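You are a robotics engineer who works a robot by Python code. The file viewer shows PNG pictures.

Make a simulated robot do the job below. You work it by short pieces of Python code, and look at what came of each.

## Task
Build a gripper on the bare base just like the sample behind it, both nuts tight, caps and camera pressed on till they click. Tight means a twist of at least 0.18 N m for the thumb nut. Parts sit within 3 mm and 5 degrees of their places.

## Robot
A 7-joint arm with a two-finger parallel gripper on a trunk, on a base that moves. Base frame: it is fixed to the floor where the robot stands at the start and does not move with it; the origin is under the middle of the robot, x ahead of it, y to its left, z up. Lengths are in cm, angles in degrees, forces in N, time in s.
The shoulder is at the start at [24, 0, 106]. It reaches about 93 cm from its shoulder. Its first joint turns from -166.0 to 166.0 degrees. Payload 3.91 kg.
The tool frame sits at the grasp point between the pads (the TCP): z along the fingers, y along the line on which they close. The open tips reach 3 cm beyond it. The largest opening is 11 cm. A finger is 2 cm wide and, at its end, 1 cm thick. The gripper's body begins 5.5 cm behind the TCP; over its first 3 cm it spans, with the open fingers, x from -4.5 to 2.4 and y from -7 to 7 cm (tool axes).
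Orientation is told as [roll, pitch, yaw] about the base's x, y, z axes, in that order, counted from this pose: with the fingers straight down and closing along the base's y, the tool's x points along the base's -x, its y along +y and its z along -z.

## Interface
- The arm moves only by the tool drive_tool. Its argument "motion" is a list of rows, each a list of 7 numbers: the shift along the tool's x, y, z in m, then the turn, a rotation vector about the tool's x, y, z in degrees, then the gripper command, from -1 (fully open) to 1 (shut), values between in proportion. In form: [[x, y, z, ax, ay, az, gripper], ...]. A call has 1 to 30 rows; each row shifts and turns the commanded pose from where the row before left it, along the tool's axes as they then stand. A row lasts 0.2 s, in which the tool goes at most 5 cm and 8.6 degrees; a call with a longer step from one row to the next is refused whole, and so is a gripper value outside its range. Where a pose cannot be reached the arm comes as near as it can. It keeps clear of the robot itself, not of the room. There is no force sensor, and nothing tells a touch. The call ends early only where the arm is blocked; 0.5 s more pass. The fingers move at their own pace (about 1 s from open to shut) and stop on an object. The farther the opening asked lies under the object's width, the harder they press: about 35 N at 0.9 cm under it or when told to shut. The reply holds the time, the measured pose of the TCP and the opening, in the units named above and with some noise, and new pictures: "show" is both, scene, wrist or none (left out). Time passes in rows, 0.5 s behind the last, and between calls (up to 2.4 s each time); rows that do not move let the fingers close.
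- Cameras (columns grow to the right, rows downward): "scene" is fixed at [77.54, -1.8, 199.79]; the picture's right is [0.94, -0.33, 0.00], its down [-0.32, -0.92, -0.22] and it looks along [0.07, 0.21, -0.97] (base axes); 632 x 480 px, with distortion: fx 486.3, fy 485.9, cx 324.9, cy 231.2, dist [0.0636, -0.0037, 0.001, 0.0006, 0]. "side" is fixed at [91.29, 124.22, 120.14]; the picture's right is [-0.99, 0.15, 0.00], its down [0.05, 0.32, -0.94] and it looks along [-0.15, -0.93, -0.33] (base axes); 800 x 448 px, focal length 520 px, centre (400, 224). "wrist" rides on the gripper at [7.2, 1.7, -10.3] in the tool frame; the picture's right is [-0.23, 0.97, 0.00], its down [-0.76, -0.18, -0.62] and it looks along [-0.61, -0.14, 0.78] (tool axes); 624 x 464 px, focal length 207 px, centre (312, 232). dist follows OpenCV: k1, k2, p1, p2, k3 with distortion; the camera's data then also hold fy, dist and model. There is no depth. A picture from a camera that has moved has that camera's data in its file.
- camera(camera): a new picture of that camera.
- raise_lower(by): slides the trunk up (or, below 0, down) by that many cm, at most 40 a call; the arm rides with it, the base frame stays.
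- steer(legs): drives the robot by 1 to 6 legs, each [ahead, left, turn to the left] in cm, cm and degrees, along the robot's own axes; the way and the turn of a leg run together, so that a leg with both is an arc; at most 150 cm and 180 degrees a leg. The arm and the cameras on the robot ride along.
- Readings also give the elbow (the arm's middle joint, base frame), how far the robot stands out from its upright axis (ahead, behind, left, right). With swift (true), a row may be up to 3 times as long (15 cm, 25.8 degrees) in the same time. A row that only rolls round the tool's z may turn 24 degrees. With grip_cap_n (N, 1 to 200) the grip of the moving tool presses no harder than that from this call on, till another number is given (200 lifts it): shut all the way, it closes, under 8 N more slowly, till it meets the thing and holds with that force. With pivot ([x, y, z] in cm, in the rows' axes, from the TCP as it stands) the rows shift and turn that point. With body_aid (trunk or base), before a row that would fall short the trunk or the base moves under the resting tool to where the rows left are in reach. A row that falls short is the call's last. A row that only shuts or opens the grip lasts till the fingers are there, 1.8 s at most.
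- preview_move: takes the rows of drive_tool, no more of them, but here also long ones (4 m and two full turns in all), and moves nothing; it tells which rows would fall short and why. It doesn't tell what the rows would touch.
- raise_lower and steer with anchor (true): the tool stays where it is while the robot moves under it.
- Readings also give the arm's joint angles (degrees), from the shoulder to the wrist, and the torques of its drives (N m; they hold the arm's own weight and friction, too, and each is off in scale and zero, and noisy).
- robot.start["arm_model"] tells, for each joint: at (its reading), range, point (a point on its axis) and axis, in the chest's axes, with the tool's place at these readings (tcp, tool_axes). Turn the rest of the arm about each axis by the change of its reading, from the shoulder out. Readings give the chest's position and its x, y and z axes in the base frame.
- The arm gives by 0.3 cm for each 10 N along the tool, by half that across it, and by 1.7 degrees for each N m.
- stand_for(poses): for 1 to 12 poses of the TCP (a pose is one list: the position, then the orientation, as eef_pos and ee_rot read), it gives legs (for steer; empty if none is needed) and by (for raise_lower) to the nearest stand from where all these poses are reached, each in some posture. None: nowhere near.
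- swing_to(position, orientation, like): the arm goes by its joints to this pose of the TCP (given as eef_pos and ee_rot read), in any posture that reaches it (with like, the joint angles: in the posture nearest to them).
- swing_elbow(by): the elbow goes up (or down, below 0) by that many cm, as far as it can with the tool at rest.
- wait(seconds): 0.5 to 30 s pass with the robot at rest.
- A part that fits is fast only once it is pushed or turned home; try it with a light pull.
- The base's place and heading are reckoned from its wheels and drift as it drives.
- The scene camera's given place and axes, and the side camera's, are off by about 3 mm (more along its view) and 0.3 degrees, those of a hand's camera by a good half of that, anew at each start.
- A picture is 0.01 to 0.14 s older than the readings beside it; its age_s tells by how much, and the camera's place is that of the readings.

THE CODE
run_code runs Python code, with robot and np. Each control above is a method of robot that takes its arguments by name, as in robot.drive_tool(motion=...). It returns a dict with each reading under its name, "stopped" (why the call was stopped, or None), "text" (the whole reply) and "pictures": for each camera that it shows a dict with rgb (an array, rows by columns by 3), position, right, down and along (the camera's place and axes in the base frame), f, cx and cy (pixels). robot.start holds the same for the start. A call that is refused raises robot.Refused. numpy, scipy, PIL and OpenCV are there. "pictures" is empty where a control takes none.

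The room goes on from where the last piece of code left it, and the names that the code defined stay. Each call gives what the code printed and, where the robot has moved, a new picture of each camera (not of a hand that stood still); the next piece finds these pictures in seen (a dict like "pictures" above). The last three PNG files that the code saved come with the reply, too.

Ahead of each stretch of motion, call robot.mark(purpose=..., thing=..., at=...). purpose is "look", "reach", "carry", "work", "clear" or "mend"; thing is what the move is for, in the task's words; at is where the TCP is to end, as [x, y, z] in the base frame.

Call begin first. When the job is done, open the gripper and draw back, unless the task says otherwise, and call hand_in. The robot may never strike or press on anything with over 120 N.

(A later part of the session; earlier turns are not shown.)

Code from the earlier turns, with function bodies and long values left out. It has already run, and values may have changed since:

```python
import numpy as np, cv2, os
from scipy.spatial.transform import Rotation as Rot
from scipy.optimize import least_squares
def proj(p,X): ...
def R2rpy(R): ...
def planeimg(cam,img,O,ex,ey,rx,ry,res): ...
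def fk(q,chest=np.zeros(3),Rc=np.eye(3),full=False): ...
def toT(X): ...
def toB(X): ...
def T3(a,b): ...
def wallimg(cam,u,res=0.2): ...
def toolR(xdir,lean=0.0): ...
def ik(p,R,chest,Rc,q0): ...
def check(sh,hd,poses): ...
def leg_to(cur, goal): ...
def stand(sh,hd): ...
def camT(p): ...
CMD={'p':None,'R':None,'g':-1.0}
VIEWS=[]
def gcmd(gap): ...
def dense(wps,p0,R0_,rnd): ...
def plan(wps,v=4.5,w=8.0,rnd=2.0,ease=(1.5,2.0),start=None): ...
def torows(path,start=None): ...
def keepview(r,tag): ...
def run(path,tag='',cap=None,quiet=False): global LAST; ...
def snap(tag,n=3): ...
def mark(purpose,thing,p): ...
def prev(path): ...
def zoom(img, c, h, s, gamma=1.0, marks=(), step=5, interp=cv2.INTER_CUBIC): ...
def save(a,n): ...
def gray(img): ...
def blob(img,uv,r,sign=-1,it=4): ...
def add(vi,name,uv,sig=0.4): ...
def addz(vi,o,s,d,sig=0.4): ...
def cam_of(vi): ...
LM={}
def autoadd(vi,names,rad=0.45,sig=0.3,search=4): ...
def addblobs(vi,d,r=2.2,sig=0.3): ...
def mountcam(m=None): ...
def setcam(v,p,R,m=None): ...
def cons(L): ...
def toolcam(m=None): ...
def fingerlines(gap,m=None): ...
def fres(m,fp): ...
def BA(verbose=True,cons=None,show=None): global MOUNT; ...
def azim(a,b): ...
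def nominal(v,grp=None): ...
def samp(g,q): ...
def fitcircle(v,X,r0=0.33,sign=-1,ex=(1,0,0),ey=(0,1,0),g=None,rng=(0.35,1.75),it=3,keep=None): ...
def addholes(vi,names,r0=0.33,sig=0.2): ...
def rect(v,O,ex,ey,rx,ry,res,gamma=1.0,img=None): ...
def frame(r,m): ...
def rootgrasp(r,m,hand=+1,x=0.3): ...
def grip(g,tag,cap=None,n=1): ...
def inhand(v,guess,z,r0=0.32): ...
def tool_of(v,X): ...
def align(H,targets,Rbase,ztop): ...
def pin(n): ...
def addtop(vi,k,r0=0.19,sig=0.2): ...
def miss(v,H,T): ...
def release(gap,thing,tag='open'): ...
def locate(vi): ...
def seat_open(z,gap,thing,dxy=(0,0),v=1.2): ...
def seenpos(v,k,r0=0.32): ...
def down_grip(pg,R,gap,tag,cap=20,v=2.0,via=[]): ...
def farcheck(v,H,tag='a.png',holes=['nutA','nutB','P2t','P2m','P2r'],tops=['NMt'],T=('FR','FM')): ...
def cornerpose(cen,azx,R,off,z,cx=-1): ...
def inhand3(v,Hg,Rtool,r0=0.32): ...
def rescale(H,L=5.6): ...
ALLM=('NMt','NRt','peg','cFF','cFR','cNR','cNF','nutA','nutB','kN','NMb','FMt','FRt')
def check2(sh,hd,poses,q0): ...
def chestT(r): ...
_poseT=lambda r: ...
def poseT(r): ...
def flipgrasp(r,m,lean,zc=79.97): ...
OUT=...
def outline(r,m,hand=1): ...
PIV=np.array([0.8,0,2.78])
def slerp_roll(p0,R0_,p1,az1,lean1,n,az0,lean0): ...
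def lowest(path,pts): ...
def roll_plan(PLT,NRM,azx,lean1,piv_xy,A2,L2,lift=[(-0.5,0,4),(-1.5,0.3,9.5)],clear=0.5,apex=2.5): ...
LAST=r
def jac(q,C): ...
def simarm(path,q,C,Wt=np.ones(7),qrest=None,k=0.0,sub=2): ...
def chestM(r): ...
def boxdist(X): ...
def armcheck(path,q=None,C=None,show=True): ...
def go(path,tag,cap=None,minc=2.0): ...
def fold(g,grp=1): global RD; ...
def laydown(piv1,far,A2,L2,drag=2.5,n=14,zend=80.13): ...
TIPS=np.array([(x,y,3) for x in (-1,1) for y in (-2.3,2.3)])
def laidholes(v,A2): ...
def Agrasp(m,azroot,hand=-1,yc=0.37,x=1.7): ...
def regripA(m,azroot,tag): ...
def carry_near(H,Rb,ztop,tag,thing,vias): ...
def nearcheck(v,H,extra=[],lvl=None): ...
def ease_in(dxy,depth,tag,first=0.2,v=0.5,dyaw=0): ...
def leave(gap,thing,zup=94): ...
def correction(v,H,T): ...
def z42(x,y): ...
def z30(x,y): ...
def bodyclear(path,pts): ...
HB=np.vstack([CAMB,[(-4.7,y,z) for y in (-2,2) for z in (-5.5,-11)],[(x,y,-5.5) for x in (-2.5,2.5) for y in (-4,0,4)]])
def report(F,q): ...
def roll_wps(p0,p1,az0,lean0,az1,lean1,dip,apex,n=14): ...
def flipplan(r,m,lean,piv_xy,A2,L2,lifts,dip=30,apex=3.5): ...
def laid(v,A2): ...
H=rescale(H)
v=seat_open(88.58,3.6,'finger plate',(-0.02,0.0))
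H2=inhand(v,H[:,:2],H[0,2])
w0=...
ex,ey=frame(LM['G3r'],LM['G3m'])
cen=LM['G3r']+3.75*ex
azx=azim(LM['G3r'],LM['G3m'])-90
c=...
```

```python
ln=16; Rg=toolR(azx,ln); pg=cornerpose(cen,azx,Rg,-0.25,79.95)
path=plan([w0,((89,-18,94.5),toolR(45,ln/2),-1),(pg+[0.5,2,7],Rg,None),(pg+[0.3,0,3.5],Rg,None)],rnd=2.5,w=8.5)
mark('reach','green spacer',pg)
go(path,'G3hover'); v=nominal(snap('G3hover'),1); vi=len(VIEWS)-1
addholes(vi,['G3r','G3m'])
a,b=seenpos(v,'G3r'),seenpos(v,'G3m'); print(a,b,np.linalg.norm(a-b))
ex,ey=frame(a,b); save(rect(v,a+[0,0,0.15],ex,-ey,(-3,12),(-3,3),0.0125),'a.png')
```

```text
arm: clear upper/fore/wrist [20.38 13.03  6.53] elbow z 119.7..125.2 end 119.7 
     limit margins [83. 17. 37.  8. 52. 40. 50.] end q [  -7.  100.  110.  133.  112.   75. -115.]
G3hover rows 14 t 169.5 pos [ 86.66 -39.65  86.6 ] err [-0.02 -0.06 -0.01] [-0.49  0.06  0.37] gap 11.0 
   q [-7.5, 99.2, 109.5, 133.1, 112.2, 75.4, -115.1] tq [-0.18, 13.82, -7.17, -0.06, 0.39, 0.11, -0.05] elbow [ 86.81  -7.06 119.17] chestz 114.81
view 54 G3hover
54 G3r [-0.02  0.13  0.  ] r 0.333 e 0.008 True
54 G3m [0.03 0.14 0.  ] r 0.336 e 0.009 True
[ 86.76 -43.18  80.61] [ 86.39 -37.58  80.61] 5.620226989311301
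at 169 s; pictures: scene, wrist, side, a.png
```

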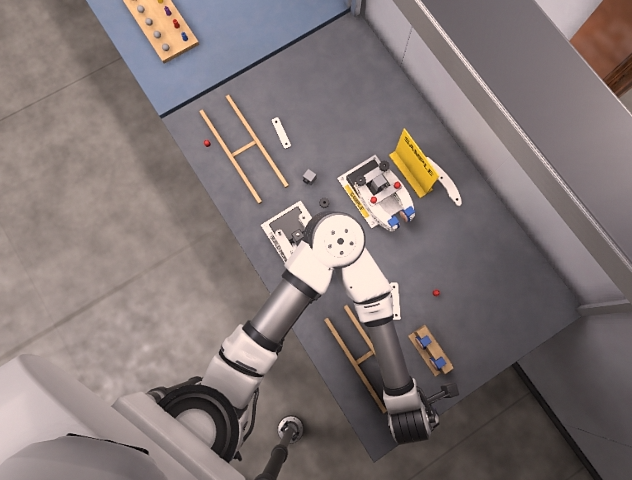

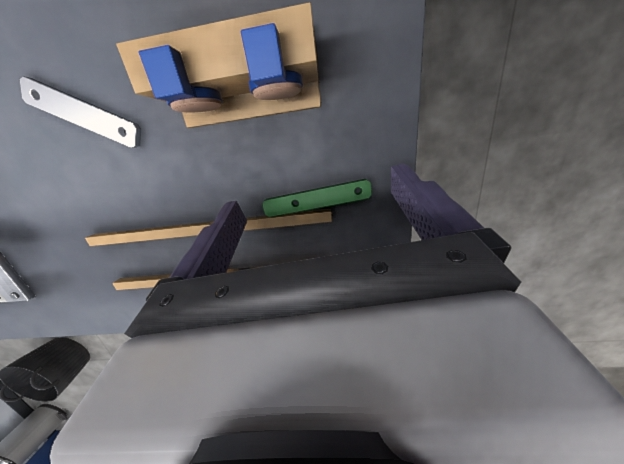

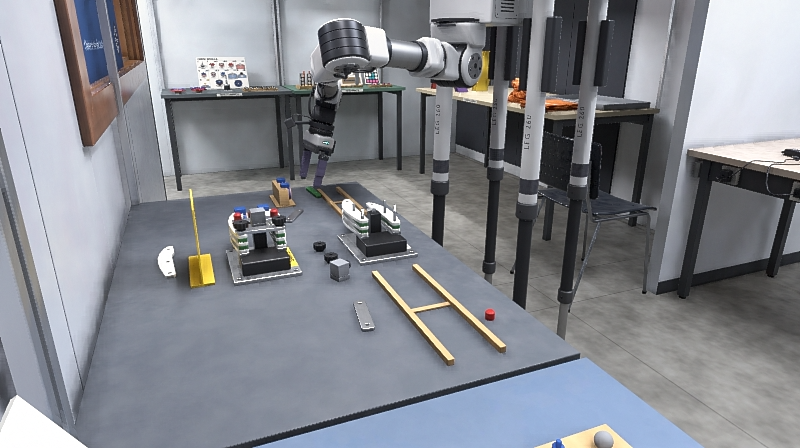

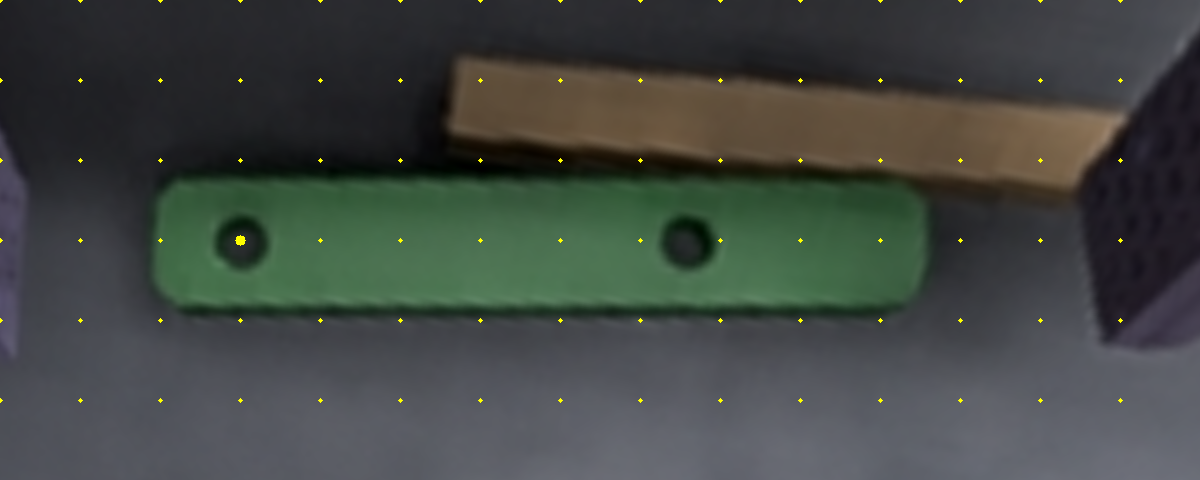

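```python
cen=a+3.75*ex; azx=azim(a,b)-90; Rg=toolR(azx,ln); pg=cornerpose(cen,azx,Rg,-0.17,80.03)
v=down_grip(pg,Rg,11,'G3grip',cap=20)
H=inhand3(v,tool_of(v,[a+[0,0,0.05],b+[0,0,0.05]]),Rg)
save(zoom(v['rgb'],(320,200),(120,60),5,0.7,step=10),'b.png')
assert 9.4<LAST['finger_gap']<9.8 and abs(np.linalg.norm(H[1]-H[0])-5.6)<0.06
H=rescale(H); print(H)
p,R=align(H,[pin('NR'),pin('NM')],toolR(180,ln),90.7); print(p)
c=CMD['p']; mark('carry','green spacer',p-[0,0,4])
path=plan([(c+[0.3,0,5],CMD['R'],None),((89,-20,95),toolR(-85,ln),None),(p+[1,-4,1.3],R,None),(p+[0,-1.2,0.5],R,None),(p,R,None)],rnd=3,w=8.5)
go(path,'G3over'); v=nominal(snap('G3over'),1); vi=len(VIEWS)-1
H2=inhand3(v,H,R)
save(zoom(v['rgb'],(320,200),(130,90),5,1.0,step=10,marks=[proj(v,LM[k]) for k in ALLM+('FTip',)]),'a.png')
```

```text
G3grip rows 6 t 171.9 pos [ 86.73 -39.61  83.19] err [ 0.25 -0.17  0.  ] [-0.39  0.07  0.15] gap 9.59 
   q [-6.5, 96.1, 114.1, 131.8, 117.6, 74.0, -115.7] tq [-0.23, 13.59, -6.85, 0.06, 0.31, 0.09, 0.04] elbow [ 87.05  -7.44 117.21] chestz 114.82
view 55 G3grip
  hole [-0.71  3.74  2.43] r 0.331 e 0.005
  hole [-0.73 -1.85  2.42] r 0.333 e 0.008
  spacing 5.585
[[-0.73  3.74  2.46]
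 [-0.75 -1.86  2.46]]
[81.04  2.96 93.27]
arm: clear upper/fore/wrist [19.43 15.47  9.25] elbow z 118.2..127.5 end 121.0 
     limit margins [89. 12. 35.  6. 48. 24. 17.] end q [-75. 101.  99. 123.  79.  91. 155.]
G3over rows 25 t 177.5 pos [80.89  3.05 93.19] err [-0.15  0.08 -0.08] [-0.48  0.01  0.46] gap 9.58 
   q [-76.0, 98.8, 98.2, 123.2, 79.6, 92.6, 154.6] tq [0.44, 14.93, -7.47, -0.87, -0.08, 0.23, -0.12] elbow [ 53.19  15.39 119.97] chestz 114.89
view 56 G3over
  hole [-0.74  3.77  2.46] r 0.351 e 0.087
  hole [-0.69 -1.8   2.48] r 0.387 e 0.090
  spacing 5.576
at 177 s; pictures: scene, wrist, side, b.png, a.png
```

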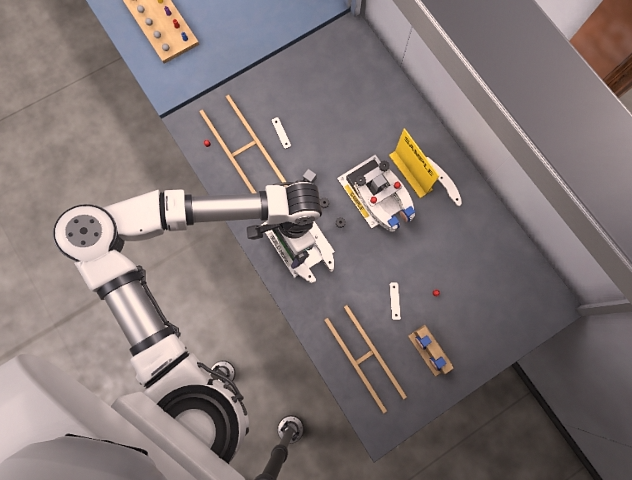

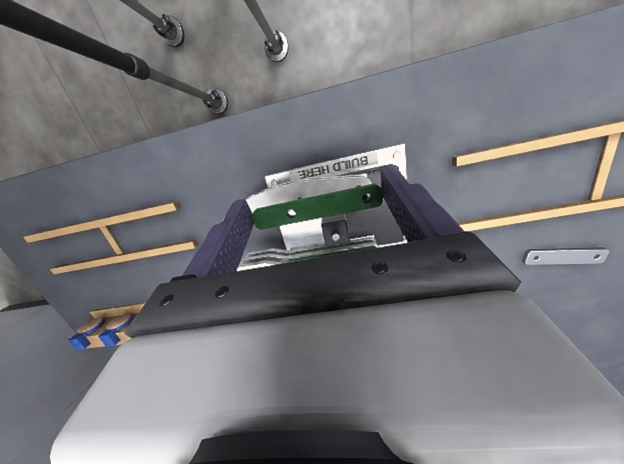

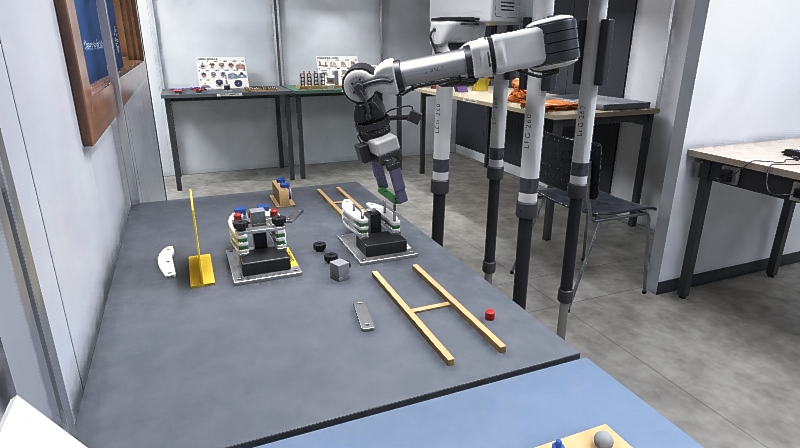

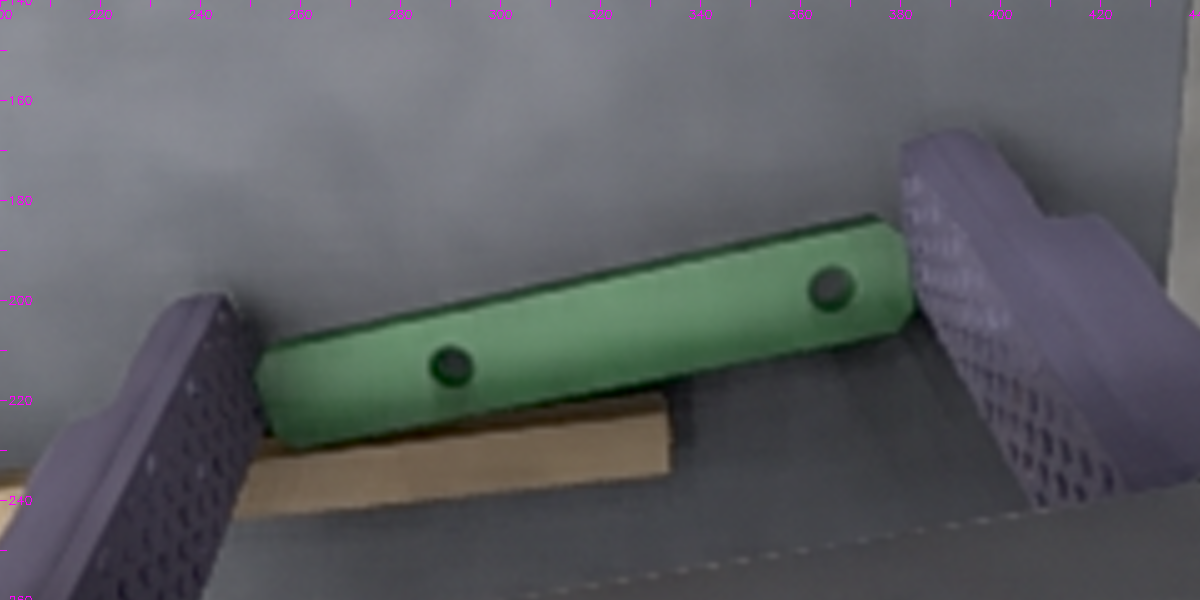

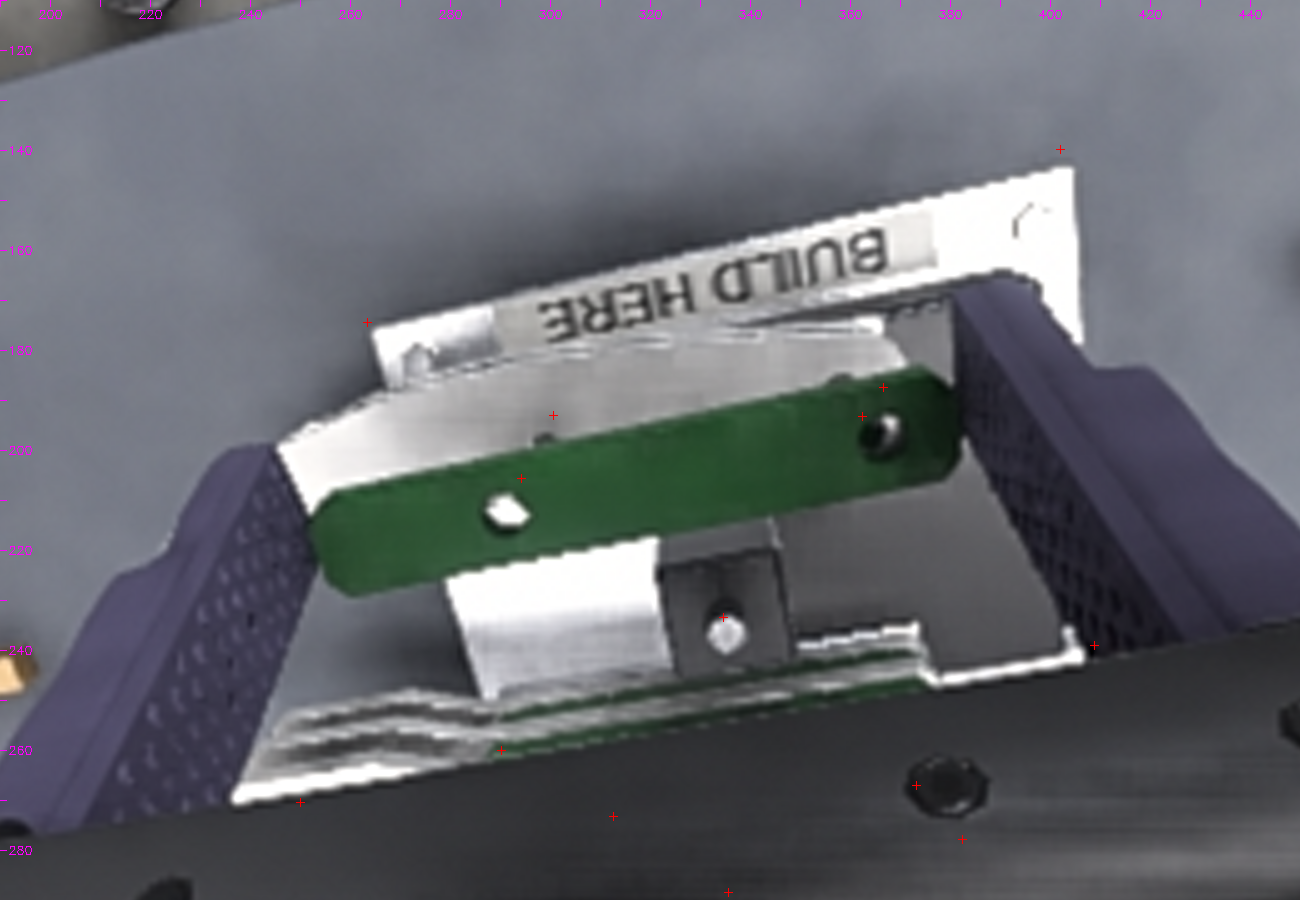

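```python
v['sp']=0.2
addz(vi,(190,110),5,dict(cNF=(372,326,.5),cNR=(1074,166,.4),peg=(727,633,.3)))
locate(vi); addholes(vi,['B1a','B1b'],r0=0.34); addtop(vi,'peg',0.3,0.25); locate(vi)
e=miss(v,H,[pin('NR'),pin('NM')]); d,dy=correction(v,H,[pin('NR'),pin('NM')])
def circ(X,r): an=np.linspace(0,2*np.pi,25); return np.array(X)+r*np.c_[np.cos(an),np.sin(an),0*an]
mk=[proj(v,circ(LM[k],r)) for k,r in (('NRt',0.25),('NMt',0.25))]+[proj(v,circ([LM[k][0],LM[k][1],85.67],0.32)) for k in ('NRt','NMt')]
save(np.hstack([zoom(v['rgb'],(294,206),(15,15),20,0.8,step=1,marks=mk),zoom(v['rgb'],(363,193),(15,15),20,0.8,step=1,marks=mk)]),'b.png')
```

```text
locate 56 [-0.19 -0.08 -0.23 -0.1   0.03  0.88] res {'cNF': [-0.0, 0.2], 'cNR': [-0.4, -0.2], 'peg': [0.2, -0.0]}
56 B1a [ 0.23 -0.08  0.  ] r 0.426 e 0.105 False
56 B1b [-0.03  0.24  0.  ] r 0.298 e 0.014 True
56 peg [ 0.01 -0.03  0.  ] r 0.319 e 0.018 True
locate 56 [-0.18 -0.03 -0.29 -0.29  0.09  0.54] res {'cNF': [-0.2, 0.6], 'cNR': [-0.3, -0.8], 'B1b': [-0.1, 0.0], 'peg': [0.2, 0.0]}
holes [[80.91  6.67 90.39]
 [80.89  1.07 90.42]] 
pin-hole [0.22 0.03 0.16 0.05] yaw err -0.54
correct [0.18 0.04] yaw -0.54 z [90.39 90.42]
at 177 s; pictures: b.png
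```

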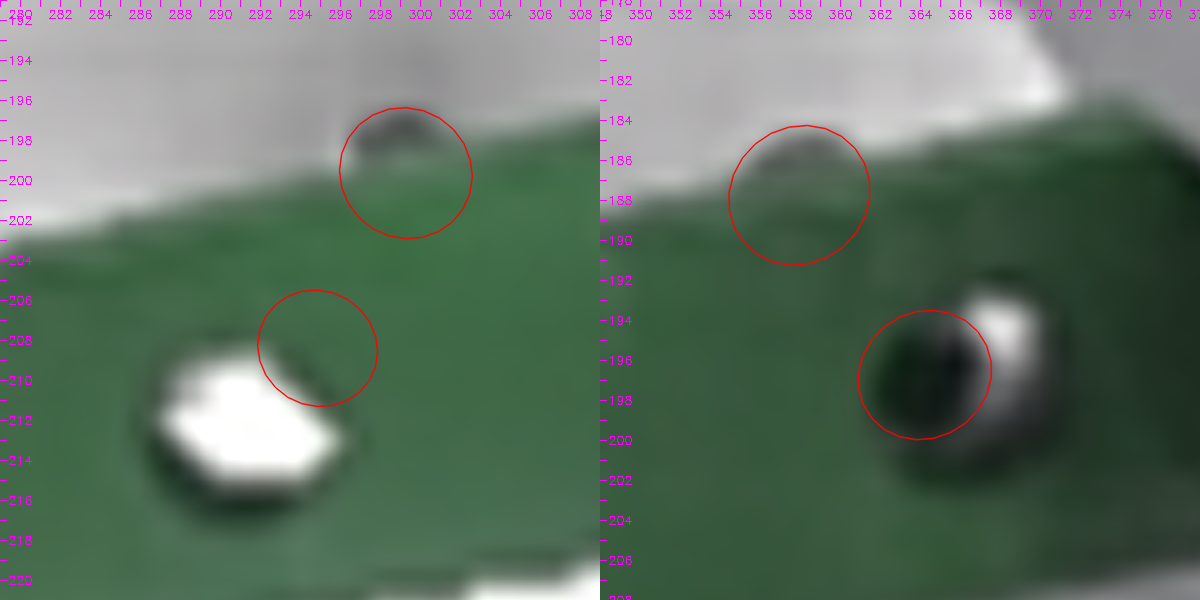

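```python
p=CMD['p']+[0.19,0.04,0]; R=Rot.from_euler('z',-0.55,degrees=True).as_matrix()@CMD['R']
path=[(p+[0,0,-0.05],R,1.0),(p+[0,0,-0.25],R,1.0)]+plan([(p+[0,0,-1.9],R,None)],v=0.45,ease=(1,1),start=(p+[0,0,-0.25],R,1.0))
run(path,'G3in'); v=nominal(snap('G3in'),1); vi=len(VIEWS)-1
H2=inhand3(v,H,R)
save(zoom(v['rgb'],(320,200),(130,70),5,0.8,step=10),'a.png')
```

```text
G3in rows 7 t 179.1 pos [80.99  2.94 91.28] err [-0.24 -0.06 -0.09] [-0.38  0.01  0.29] gap 9.58 
   q [-75.0, 97.5, 100.6, 122.6, 82.1, 91.4, 155.0] tq [-0.31, 14.12, -7.66, -1.13, 0.05, 0.11, -0.02] elbow [ 53.98  15.28 118.82] chestz 114.89
view 57 G3in
  hole [-0.8   3.78  2.44] r 0.286 e 0.071
  hole [-0.79 -1.83  2.45] r 0.358 e 0.023
  spacing 5.608
at 179 s; pictures: scene, wrist, side, a.png
```

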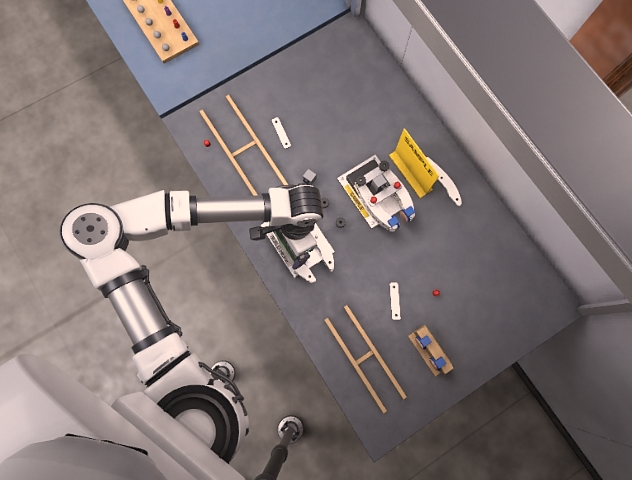

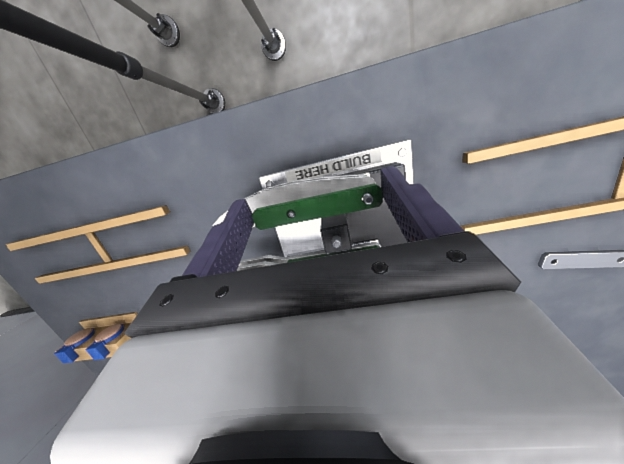

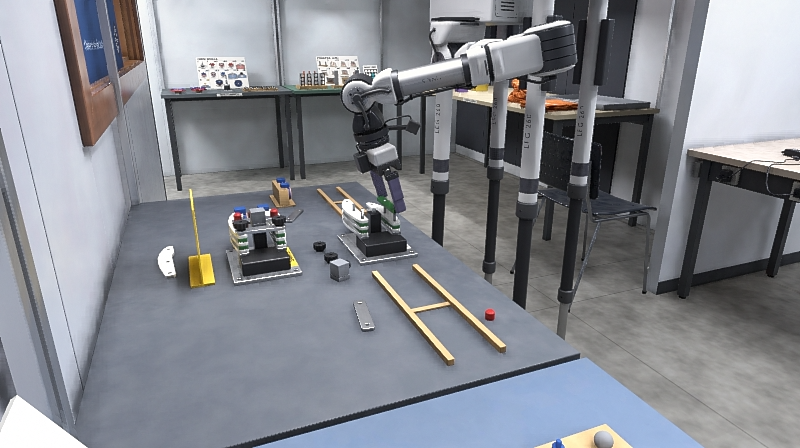

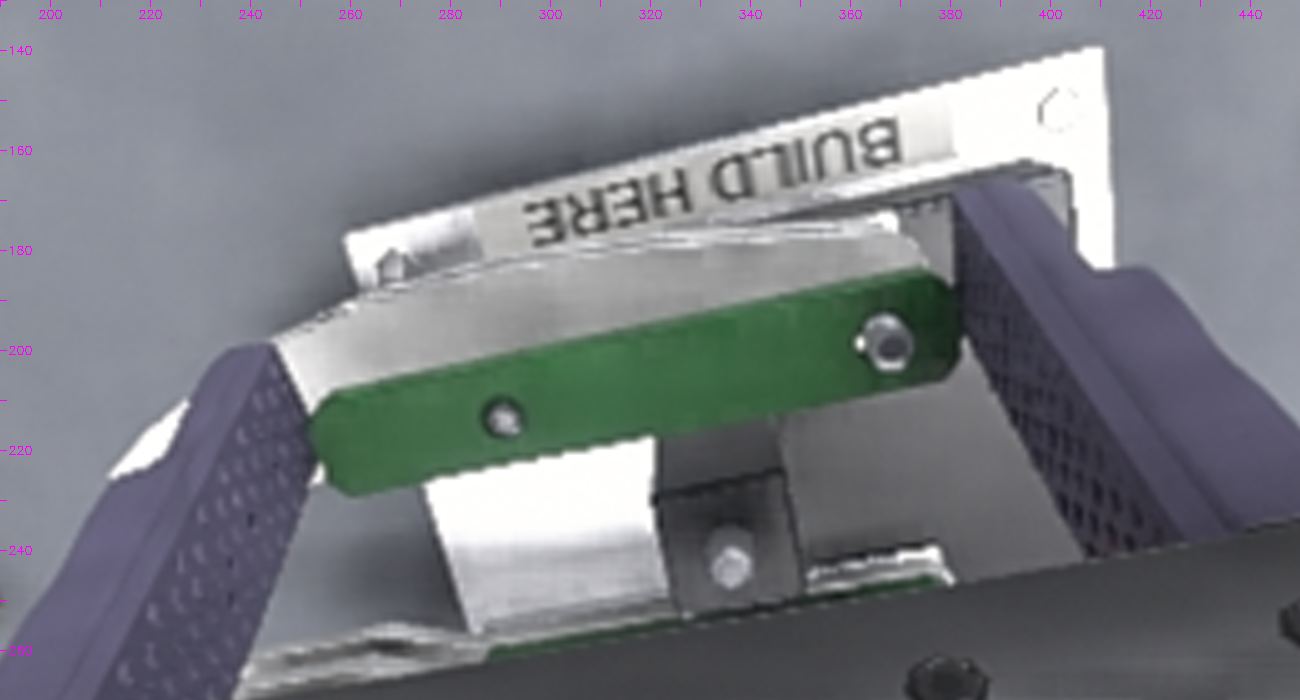

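```python
v=seat_open(89.33,11,'green spacer',(0.0,0.0))
H2=inhand3(v,H,CMD['R'])
save(zoom(v['rgb'],(330,190),(130,70),4,0.8,step=10),'a.png')
if np.abs(H2[1]-H[1]).max()<0.2: w0=leave(11,'green spacer',94.8)
def flipgrasp(r,m,lean,zc=79.87):
    ex,ey=frame(r,m); c=np.array(r)+10.59*ex-0.24*ey; azx=azim(r,m)-20.5; R=toolR(azx,-lean)
    return cornerpose(c,azx,R,0.12,zc,cx=+1),R,azx,c
def laydown(piv1,far,A2,L2,drag=1.6,n=14,zend=80.3):
    a=np.radians(A2); d=np.array([np.cos(a),np.sin(a),0]); h0=-far[2]; s0=far@d; L=np.hypot(h0,s0); th0=np.arctan2(h0,s0); wp=[]
    for k in range(1,n+1):
        t=k/n; th=th0*(1-t); back=L*np.cos(th)-s0+drag*(1-(1-t)**4)
        z=79.9+L*np.sin(th)+(zend-79.9)*t
        R=toolR(A2,L2*(1-t)); pv=np.array([piv1[0],piv1[1],0])-d*back; pv[2]=z
        wp.append((pv-R@PIV,R,None))
    return wp
r3,m3=LM['P3r'],LM['P3m']
pg,Rg,azx,c=flipgrasp(r3,m3,48); print(pg,azx)
path=plan([w0,((97,-14,96),toolR(215,0),gcmd(4.5)),((115,-17,93),toolR(245,-30),None),(pg+[-0.8,-2.5,6],Rg,None),(pg+[-0.15,-0.5,3.2],Rg,None)],rnd=3,w=8.5)
print(len(path),'hand clear',bodyclear(path[3:],HB),bodyclear([(pg,Rg,0)],HB),'tips',bodyclear(path[3:],TIPS)); c,m,q3=armcheck(path+[(pg,Rg,0)])
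for A2,xy,dip in [(-40,(119,-30),50),(-40,(119,-30),35),(-20,(119,-25),40),(0,(119,-22),40)]:
    F=flipplan(r3,m3,48,xy,A2,58,[(0,-0.5,3.5),(-1.5,-8,8.5),(-4,-14,10.5)],dip=dip,apex=4); print('---',A2,xy,dip,'max u %.1f'%max((p+F['B']@R.T)[:,0].max() for p,R,g in F['roll'])); report(F,q3)
```

```text
seat rows 4 t 180.0 pos [81.08  2.88 89.33] err [-0.15 -0.13  0.  ] [-0.19  0.    0.33] gap 9.58 
   q [-74.5, 96.1, 103.0, 122.2, 84.5, 90.1, 154.6] tq [0.24, 14.23, -6.62, -0.7, 0.02, -0.12, -0.09] elbow [ 54.06  15.57 118.29] chestz 114.9
view 58 seat
  hole [-0.69  3.71  2.47] r 0.402 e 0.087
  hole [-0.69 -1.8   2.47] r 0.301 e 0.078
  spacing 5.511
open rows 1 t 180.8 pos [81.    3.03 89.16] err [-0.22  0.03 -0.17] [-0.1  0.   0.3] gap 10.97 
   q [-74.5, 96.0, 103.2, 122.2, 84.7, 89.9, 154.5] tq [-0.29, 15.27, -7.54, -0.79, -0.07, 0.3, -0.11] elbow [ 53.76  15.63 118.16] chestz 114.88
[123.72  -8.89  82.62] -106.6826688047901
16 hand clear 1.805578713459226 1.6464678401125923 tips 1.6658615800024705
arm: clear upper/fore/wrist [13.4   7.16  5.25] elbow z 111.0..122.4 end 111.0 
     limit margins [89. 21. 24. 24. 47. 22. 17.] end q [  2.  87. 123.  48. 117.  79.  64.]
--- -40 (119, -30) 50 max u 125.9
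roll rows 21 plate clear 0.6 hand clear 1.7 steep 75.18385758503075
arm: clear upper/fore/wrist [5.39 5.68 5.69] elbow z 103.2..119.7 end 103.2 
     limit margins [128.  25.  25.  47.  47.  24. 108.] end q [-36.  71.  91. 100. 116.  34.  -8.]
lay rows 12 hand clear 6.4
arm: clear upper/fore/wrist [5.63 5.9  8.13] elbow z 103.4..111.8 end 111.7 
     limit margins [127.  38.  45.  44.  49.  38. 163.] end q [-19.  86. 102.  83.  93.  77.  -6.]
--- -40 (119, -30) 35 max u 125.9
roll rows 20 plate clear 0.7 hand clear 1.7 steep 75.18385758503075
arm: clear upper/fore/wrist [4.54 4.89 5.69] elbow z 102.3..120.1 end 102.3 
     limit margins [128.  24.  25.  46.  43.  24. 108.] end q [-36.  69.  90. 100. 116.  36.  -7.]
lay rows 12 hand clear 6.4
arm: clear upper/fore/wrist [4.77 5.1  8.13] elbow z 102.5..111.0 end 110.9 
     limit margins [127.  39.  46.  44.  48.  36. 164.] end q [-19.  85. 101.  83.  94.  79.  -5.]
--- -20 (119, -25) 40 max u 125.9
roll rows 21 plate clear 0.7 hand clear 1.7 steep 75.18385758503075
arm: clear upper/fore/wrist [5.44 5.4  5.7 ] elbow z 102.8..119.8 end 102.8 
     limit margins [125.  24.  25.  39.  18.  23. 108.] end q [-39.  71.  93. 108. 146.  44. -44.]
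lay rows 12 hand clear 4.6
arm: clear upper/fore/wrist [5.74 5.68 7.47] elbow z 103.1..110.9 end 110.4 
     limit margins [124.  40.  47.  36.  19.  35. 128.] end q [-24.  84. 100.  88.  96.  80. -26.]
--- 0 (119, -22) 40 max u 125.9
roll rows 22 plate clear 0.7 hand clear 1.7 steep 75.18385758503074
arm: clear upper/fore/wrist [8.48 7.16 5.71] elbow z 106.4..119.7 end 106.4 
     limit margins [129.  25.  25.  37.   4.  23.  98.] end q [-35.  77.  99. 110. 160.  61. -74.]
lay rows 12 hand clear 6.2
arm: clear upper/fore/wrist [8.64 7.51 8.15] elbow z 106.6..110.3 end 108.8 
     limit margins [129.  41.  48.  34.   5.  32.  98.] end q [-24.  81.  97.  90.  99.  83. -47.]
at 181 s; pictures: scene, wrist, side, a.png
```

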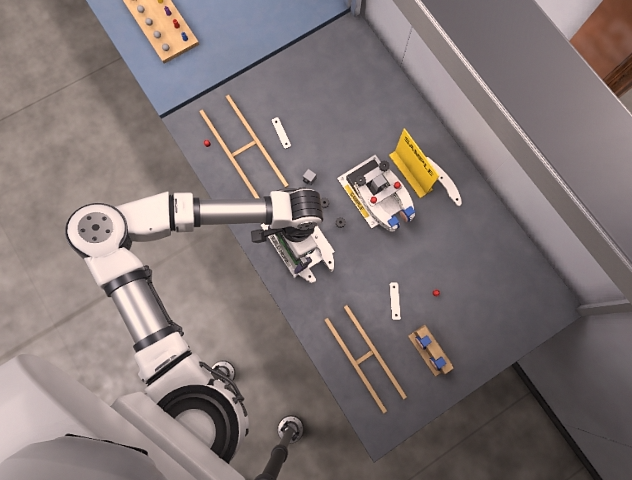

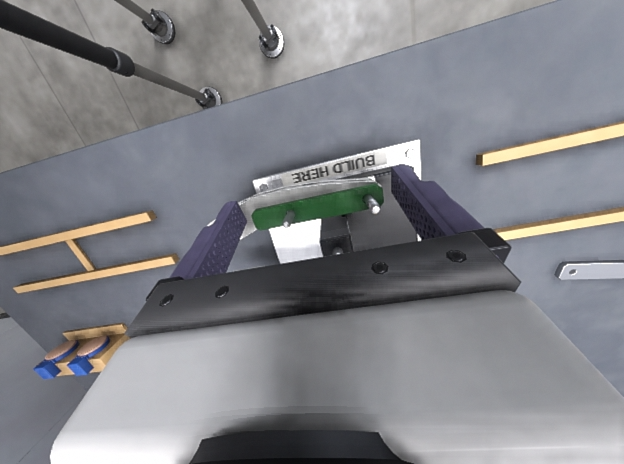

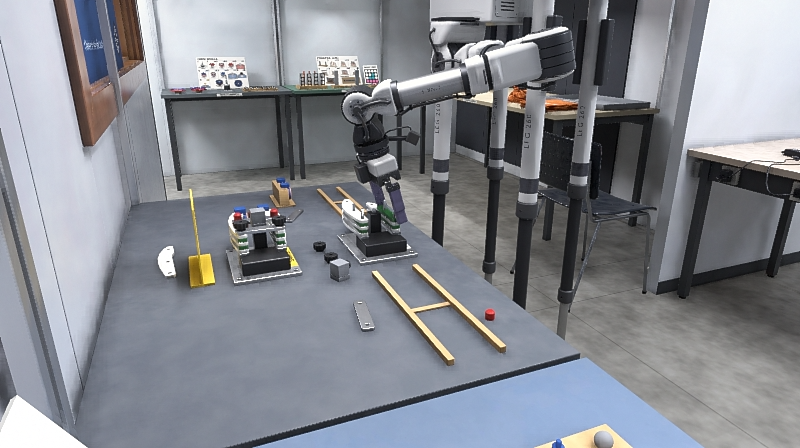

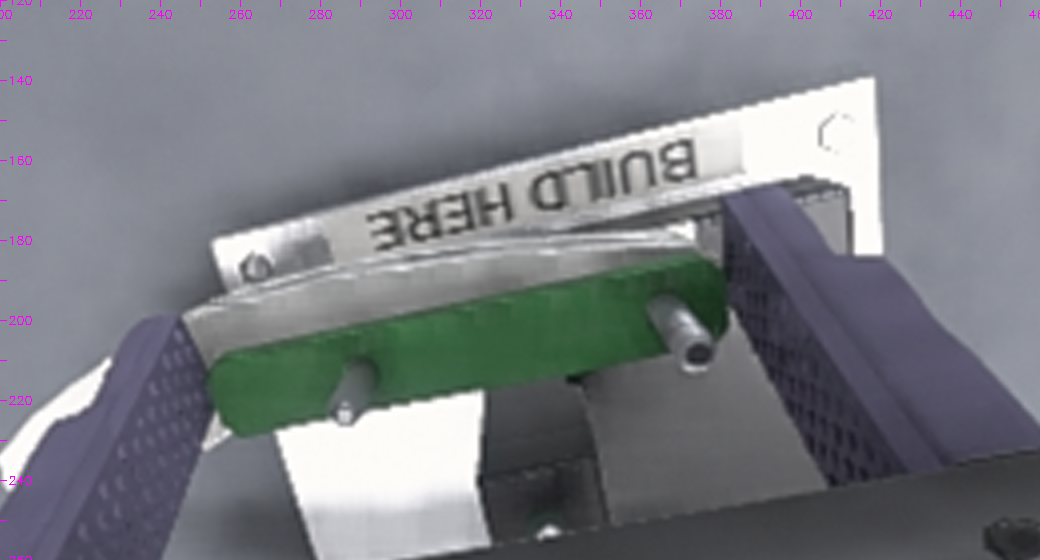

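```python
mark('reach','finger plate to turn over',pg)
go(path,'P3hover'); v=nominal(snap('P3hover'),1); vi=len(VIEWS)-1
addholes(vi,['P3t','P3m','P3r'])
save(zoom(v['rgb'],(310,160),(110,70),5,1.0,step=10,marks=[proj(v,outline(r3,m3))]),'a.png')
```

```text
arm: clear upper/fore/wrist [15.49  7.31  6.28] elbow z 113.3..122.4 end 113.3 
     limit margins [89. 21. 25. 24. 48. 22. 17.] end q [  0.  90. 122.  52. 116.  82.  64.]
P3hover rows 16 t 185.0 pos [123.52  -9.16  85.62] err [-0.05  0.23 -0.2 ] [-0.17 -0.23  0.09] gap 4.51 
   q [0.0, 90.7, 122.4, 53.2, 115.9, 81.5, 63.5] tq [0.0, 23.12, -5.01, -4.03, 0.72, 0.25, -0.07] elbow [ 88.23 -11.18 113.6 ] chestz 114.89
view 59 P3hover
59 P3t [0.03 0.11 0.  ] r 0.427 e 0.145 False
59 P3m [0.38 0.41 0.  ] r 0.322 e 0.030 True
59 P3r [0.4  0.17 0.  ] r 0.348 e 0.140 False
at 185 s; pictures: scene, wrist, side, a.png
```

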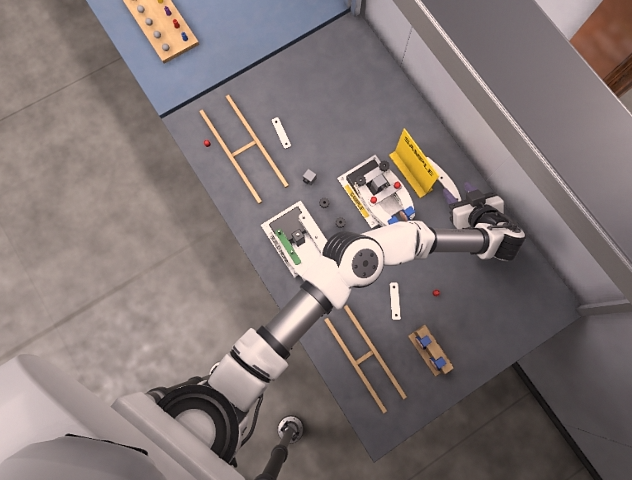

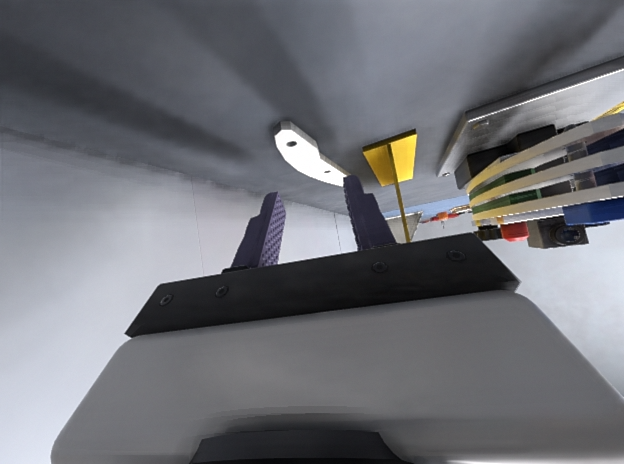

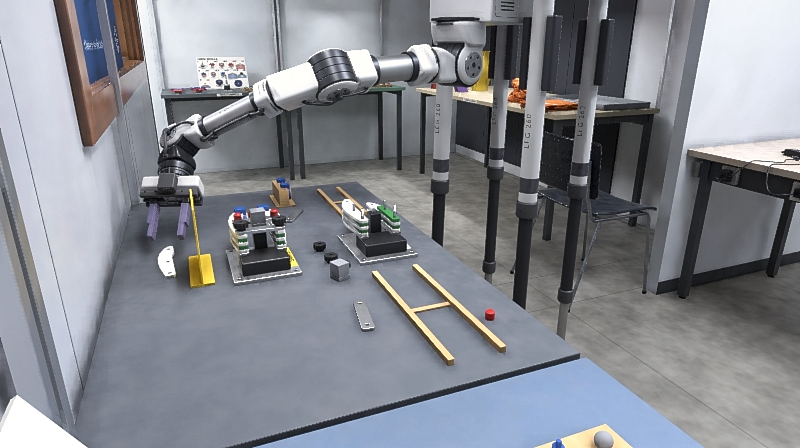

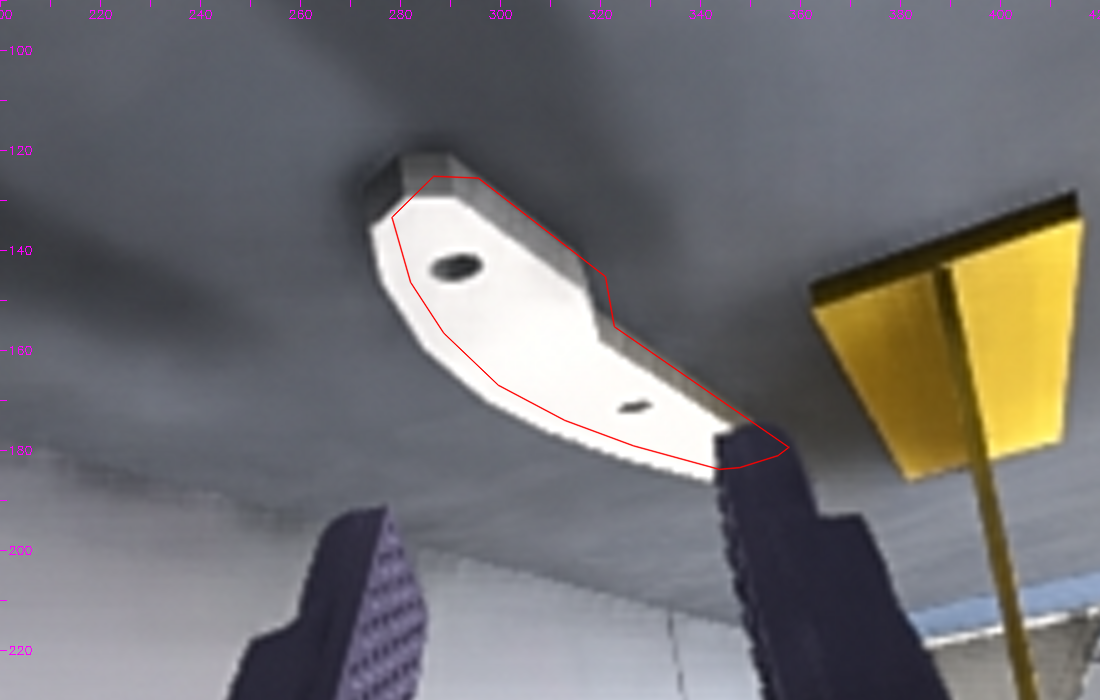

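```python
v=VIEWS[59]; print(v['tag'],v['pose'][0],v['meas'][0])
r3=LM['P3r']; m3=LM['P3m']
a=zoom(v['rgb'],(240,100),(160,140),5,1.0,step=10,marks=[proj(v,outline(r3,m3)),proj(v,LM['P3m']),proj(v,LM['P3t']),proj(v,LM['P3r'])]); save(a,'a.png'); save(v['rgb'],'b.png')
```

```text
P3hover [123.57  -9.39  85.82] [123.52  -9.16  85.62]
at 185 s; pictures: a.png, b.png
```

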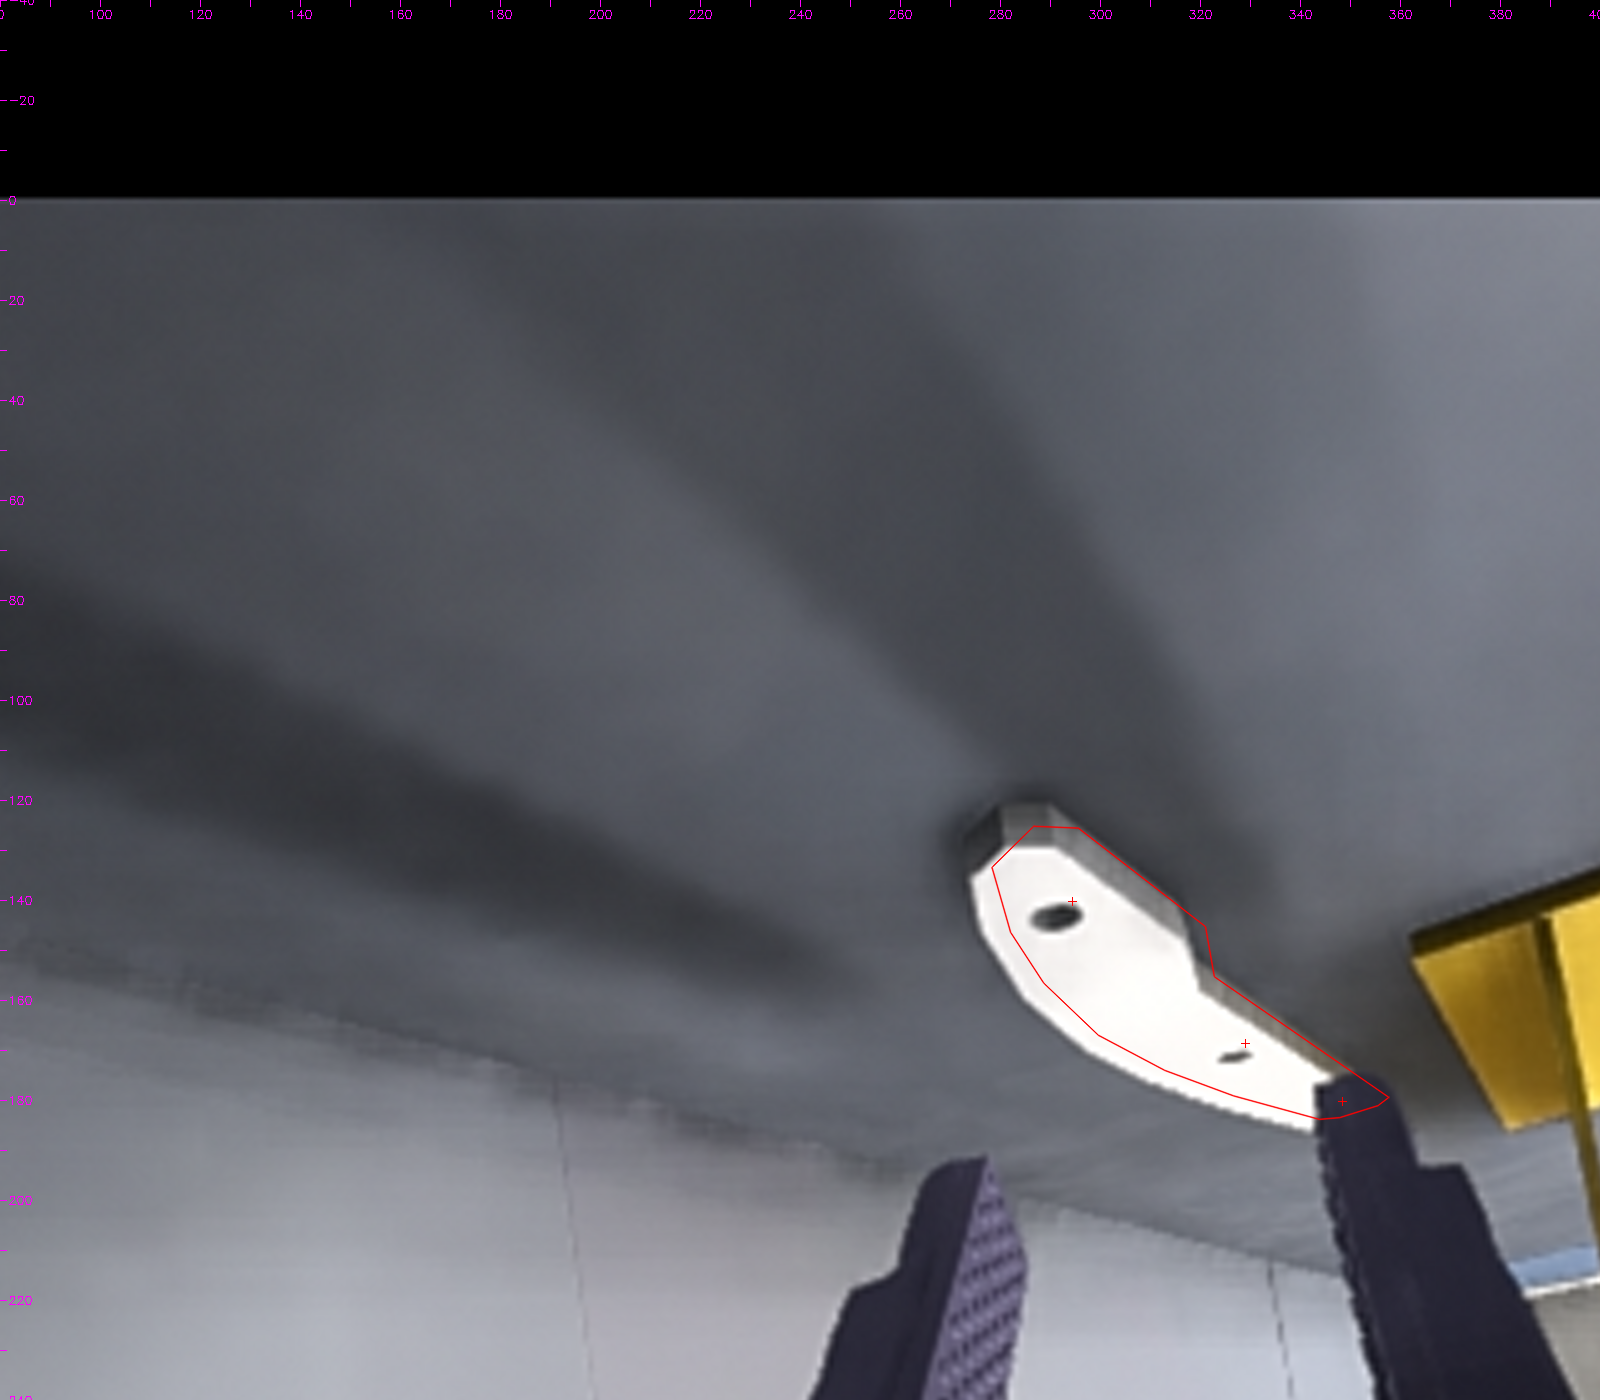

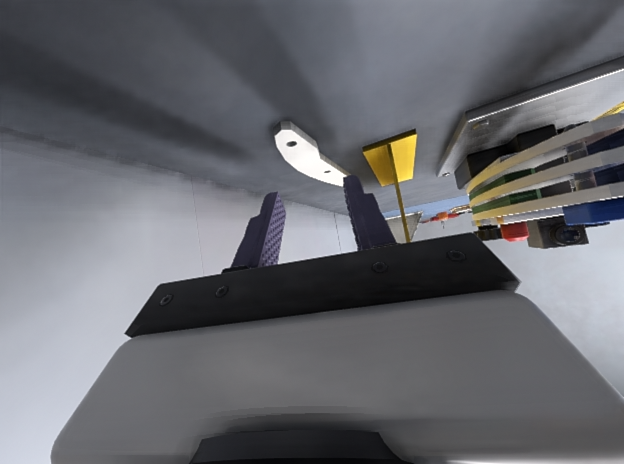

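```python
print(OUT)
v=VIEWS[59]
def edgefit(v,r,m,hand=1,zs=0.1,skip=(),it=5,sign=1):
    g=gray(v['rgb']); x=np.zeros(4); r=np.array(r); m=np.array(m); c=(r+m)/2
    def model(x,P): 
        return (P-c)@Rot.from_euler('z',x[3],degrees=True).as_matrix().T+c+x[:3]
    O=outline(r,m,hand); n=len(O); P=[];Q=[]
    for i in range(n):
        if i in skip: continue
        a,b=O[i],O[(i+1)%n]; L=np.linalg.norm(b-a)
        for t in np.linspace(0.2,0.8,max(2,int(L*2))): P.append(a+t*(b-a)); Q.append(a+t*(b-a)+0.01*(b-a)/L)
    P=np.array(P);Q=np.array(Q); cen=proj(v,O).mean(0)
    for k in range(it):
        p=proj(v,model(x,P)); t=proj(v,model(x,Q))-p; t/=np.linalg.norm(t,axis=1)[:,None]; nn=np.c_[-t[:,1],t[:,0]]
        pp=proj(v,model(x,O)); area=np.sum(pp[:,0]*np.roll(pp[:,1],-1)-pp[:,1]*np.roll(pp[:,0],-1)); nn*=-np.sign(area)
        w=[6,3,2,2,2,2][k]; s=np.linspace(-w,w,41); val=samp(g,(p[:,None]+s[None,:,None]*nn[:,None]).reshape(-1,2)).reshape(len(p),-1)
        gr=np.clip(-sign*np.diff(val,axis=1),0,None); sm=(s[1:]+s[:-1])/2; ww=np.clip(gr-0.6*gr.max(1,keepdims=True),0,None); ok=(ww.sum(1)>0)&(val[:,0]>200)
        d=(ww*sm).sum(1)/np.maximum(ww.sum(1),1e-9); E=p+d[:,None]*nn
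        f=lambda y: np.r_[(((proj(v,model(y,P))-E)*nn).sum(1))[ok]/0.3,y[2]/zs]
        so=least_squares(f,x,loss='cauchy',f_scale=1.5); x=so.x
    print('fit',x,'n',ok.sum(),'rms',np.sqrt(np.mean(so.fun[:-1]**2))*0.3,'cost',so.cost)
    return x,model(x,np.array([r,m]))
for zs in (0.01,0.1,0.3):
    x,(rr,mm)=edgefit(v,r3+[0.2,0,0],m3+[0.2,0,0],zs=zs); print(rr,mm)
a=zoom(v['rgb'],(315,155),(55,45),10,1.0,step=10,marks=[proj(v,np.vstack([outline(rr,mm),outline(rr,mm)[:1]])),proj(v,mm),proj(v,outline(rr,mm)-[0,0,0.5])]); save(a,'a.png')
```

```text
[[-0.8  -0.9 ]
 [ 8.8  -0.9 ]
 [10.4  -1.55]
 [13.7  -1.55]
 [14.1  -1.2 ]
 [13.8  -0.35]
 [12.4   0.45]
 [10.8   1.05]
 [ 8.4   1.6 ]
 [ 5.8   1.7 ]
 [ 3.    1.5 ]
 [-0.8   0.9 ]
 [-1.2   0.5 ]
 [-1.2  -0.5 ]
 [-0.8  -0.9 ]]
code89:11: RuntimeWarning: invalid value encountered in divide
  for t in np.linspace(0.2,0.8,max(2,int(L*2))): P.append(a+t*(b-a)); Q.append(a+t*(b-a)+0.01*(b-a)/L)
fit [-0.04 -0.3   0.3   0.17] n 53 rms 0.19662840017216288 cost 15.357435631275056
[123.89   3.    80.7 ] [124.28  -2.6   80.7 ]
fit [-0.04 -0.3   0.3   0.17] n 53 rms 0.1966244801489225 cost 10.433030579190834
[123.89   3.    80.7 ] [124.28  -2.6   80.7 ]
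fit [-0.04 -0.31  0.3   0.18] n 53 rms 0.19677321000276773 cost 9.05388042046111
[123.88   2.99  80.71] [124.27  -2.6   80.7 ]
at 185 s; pictures: a.png
```

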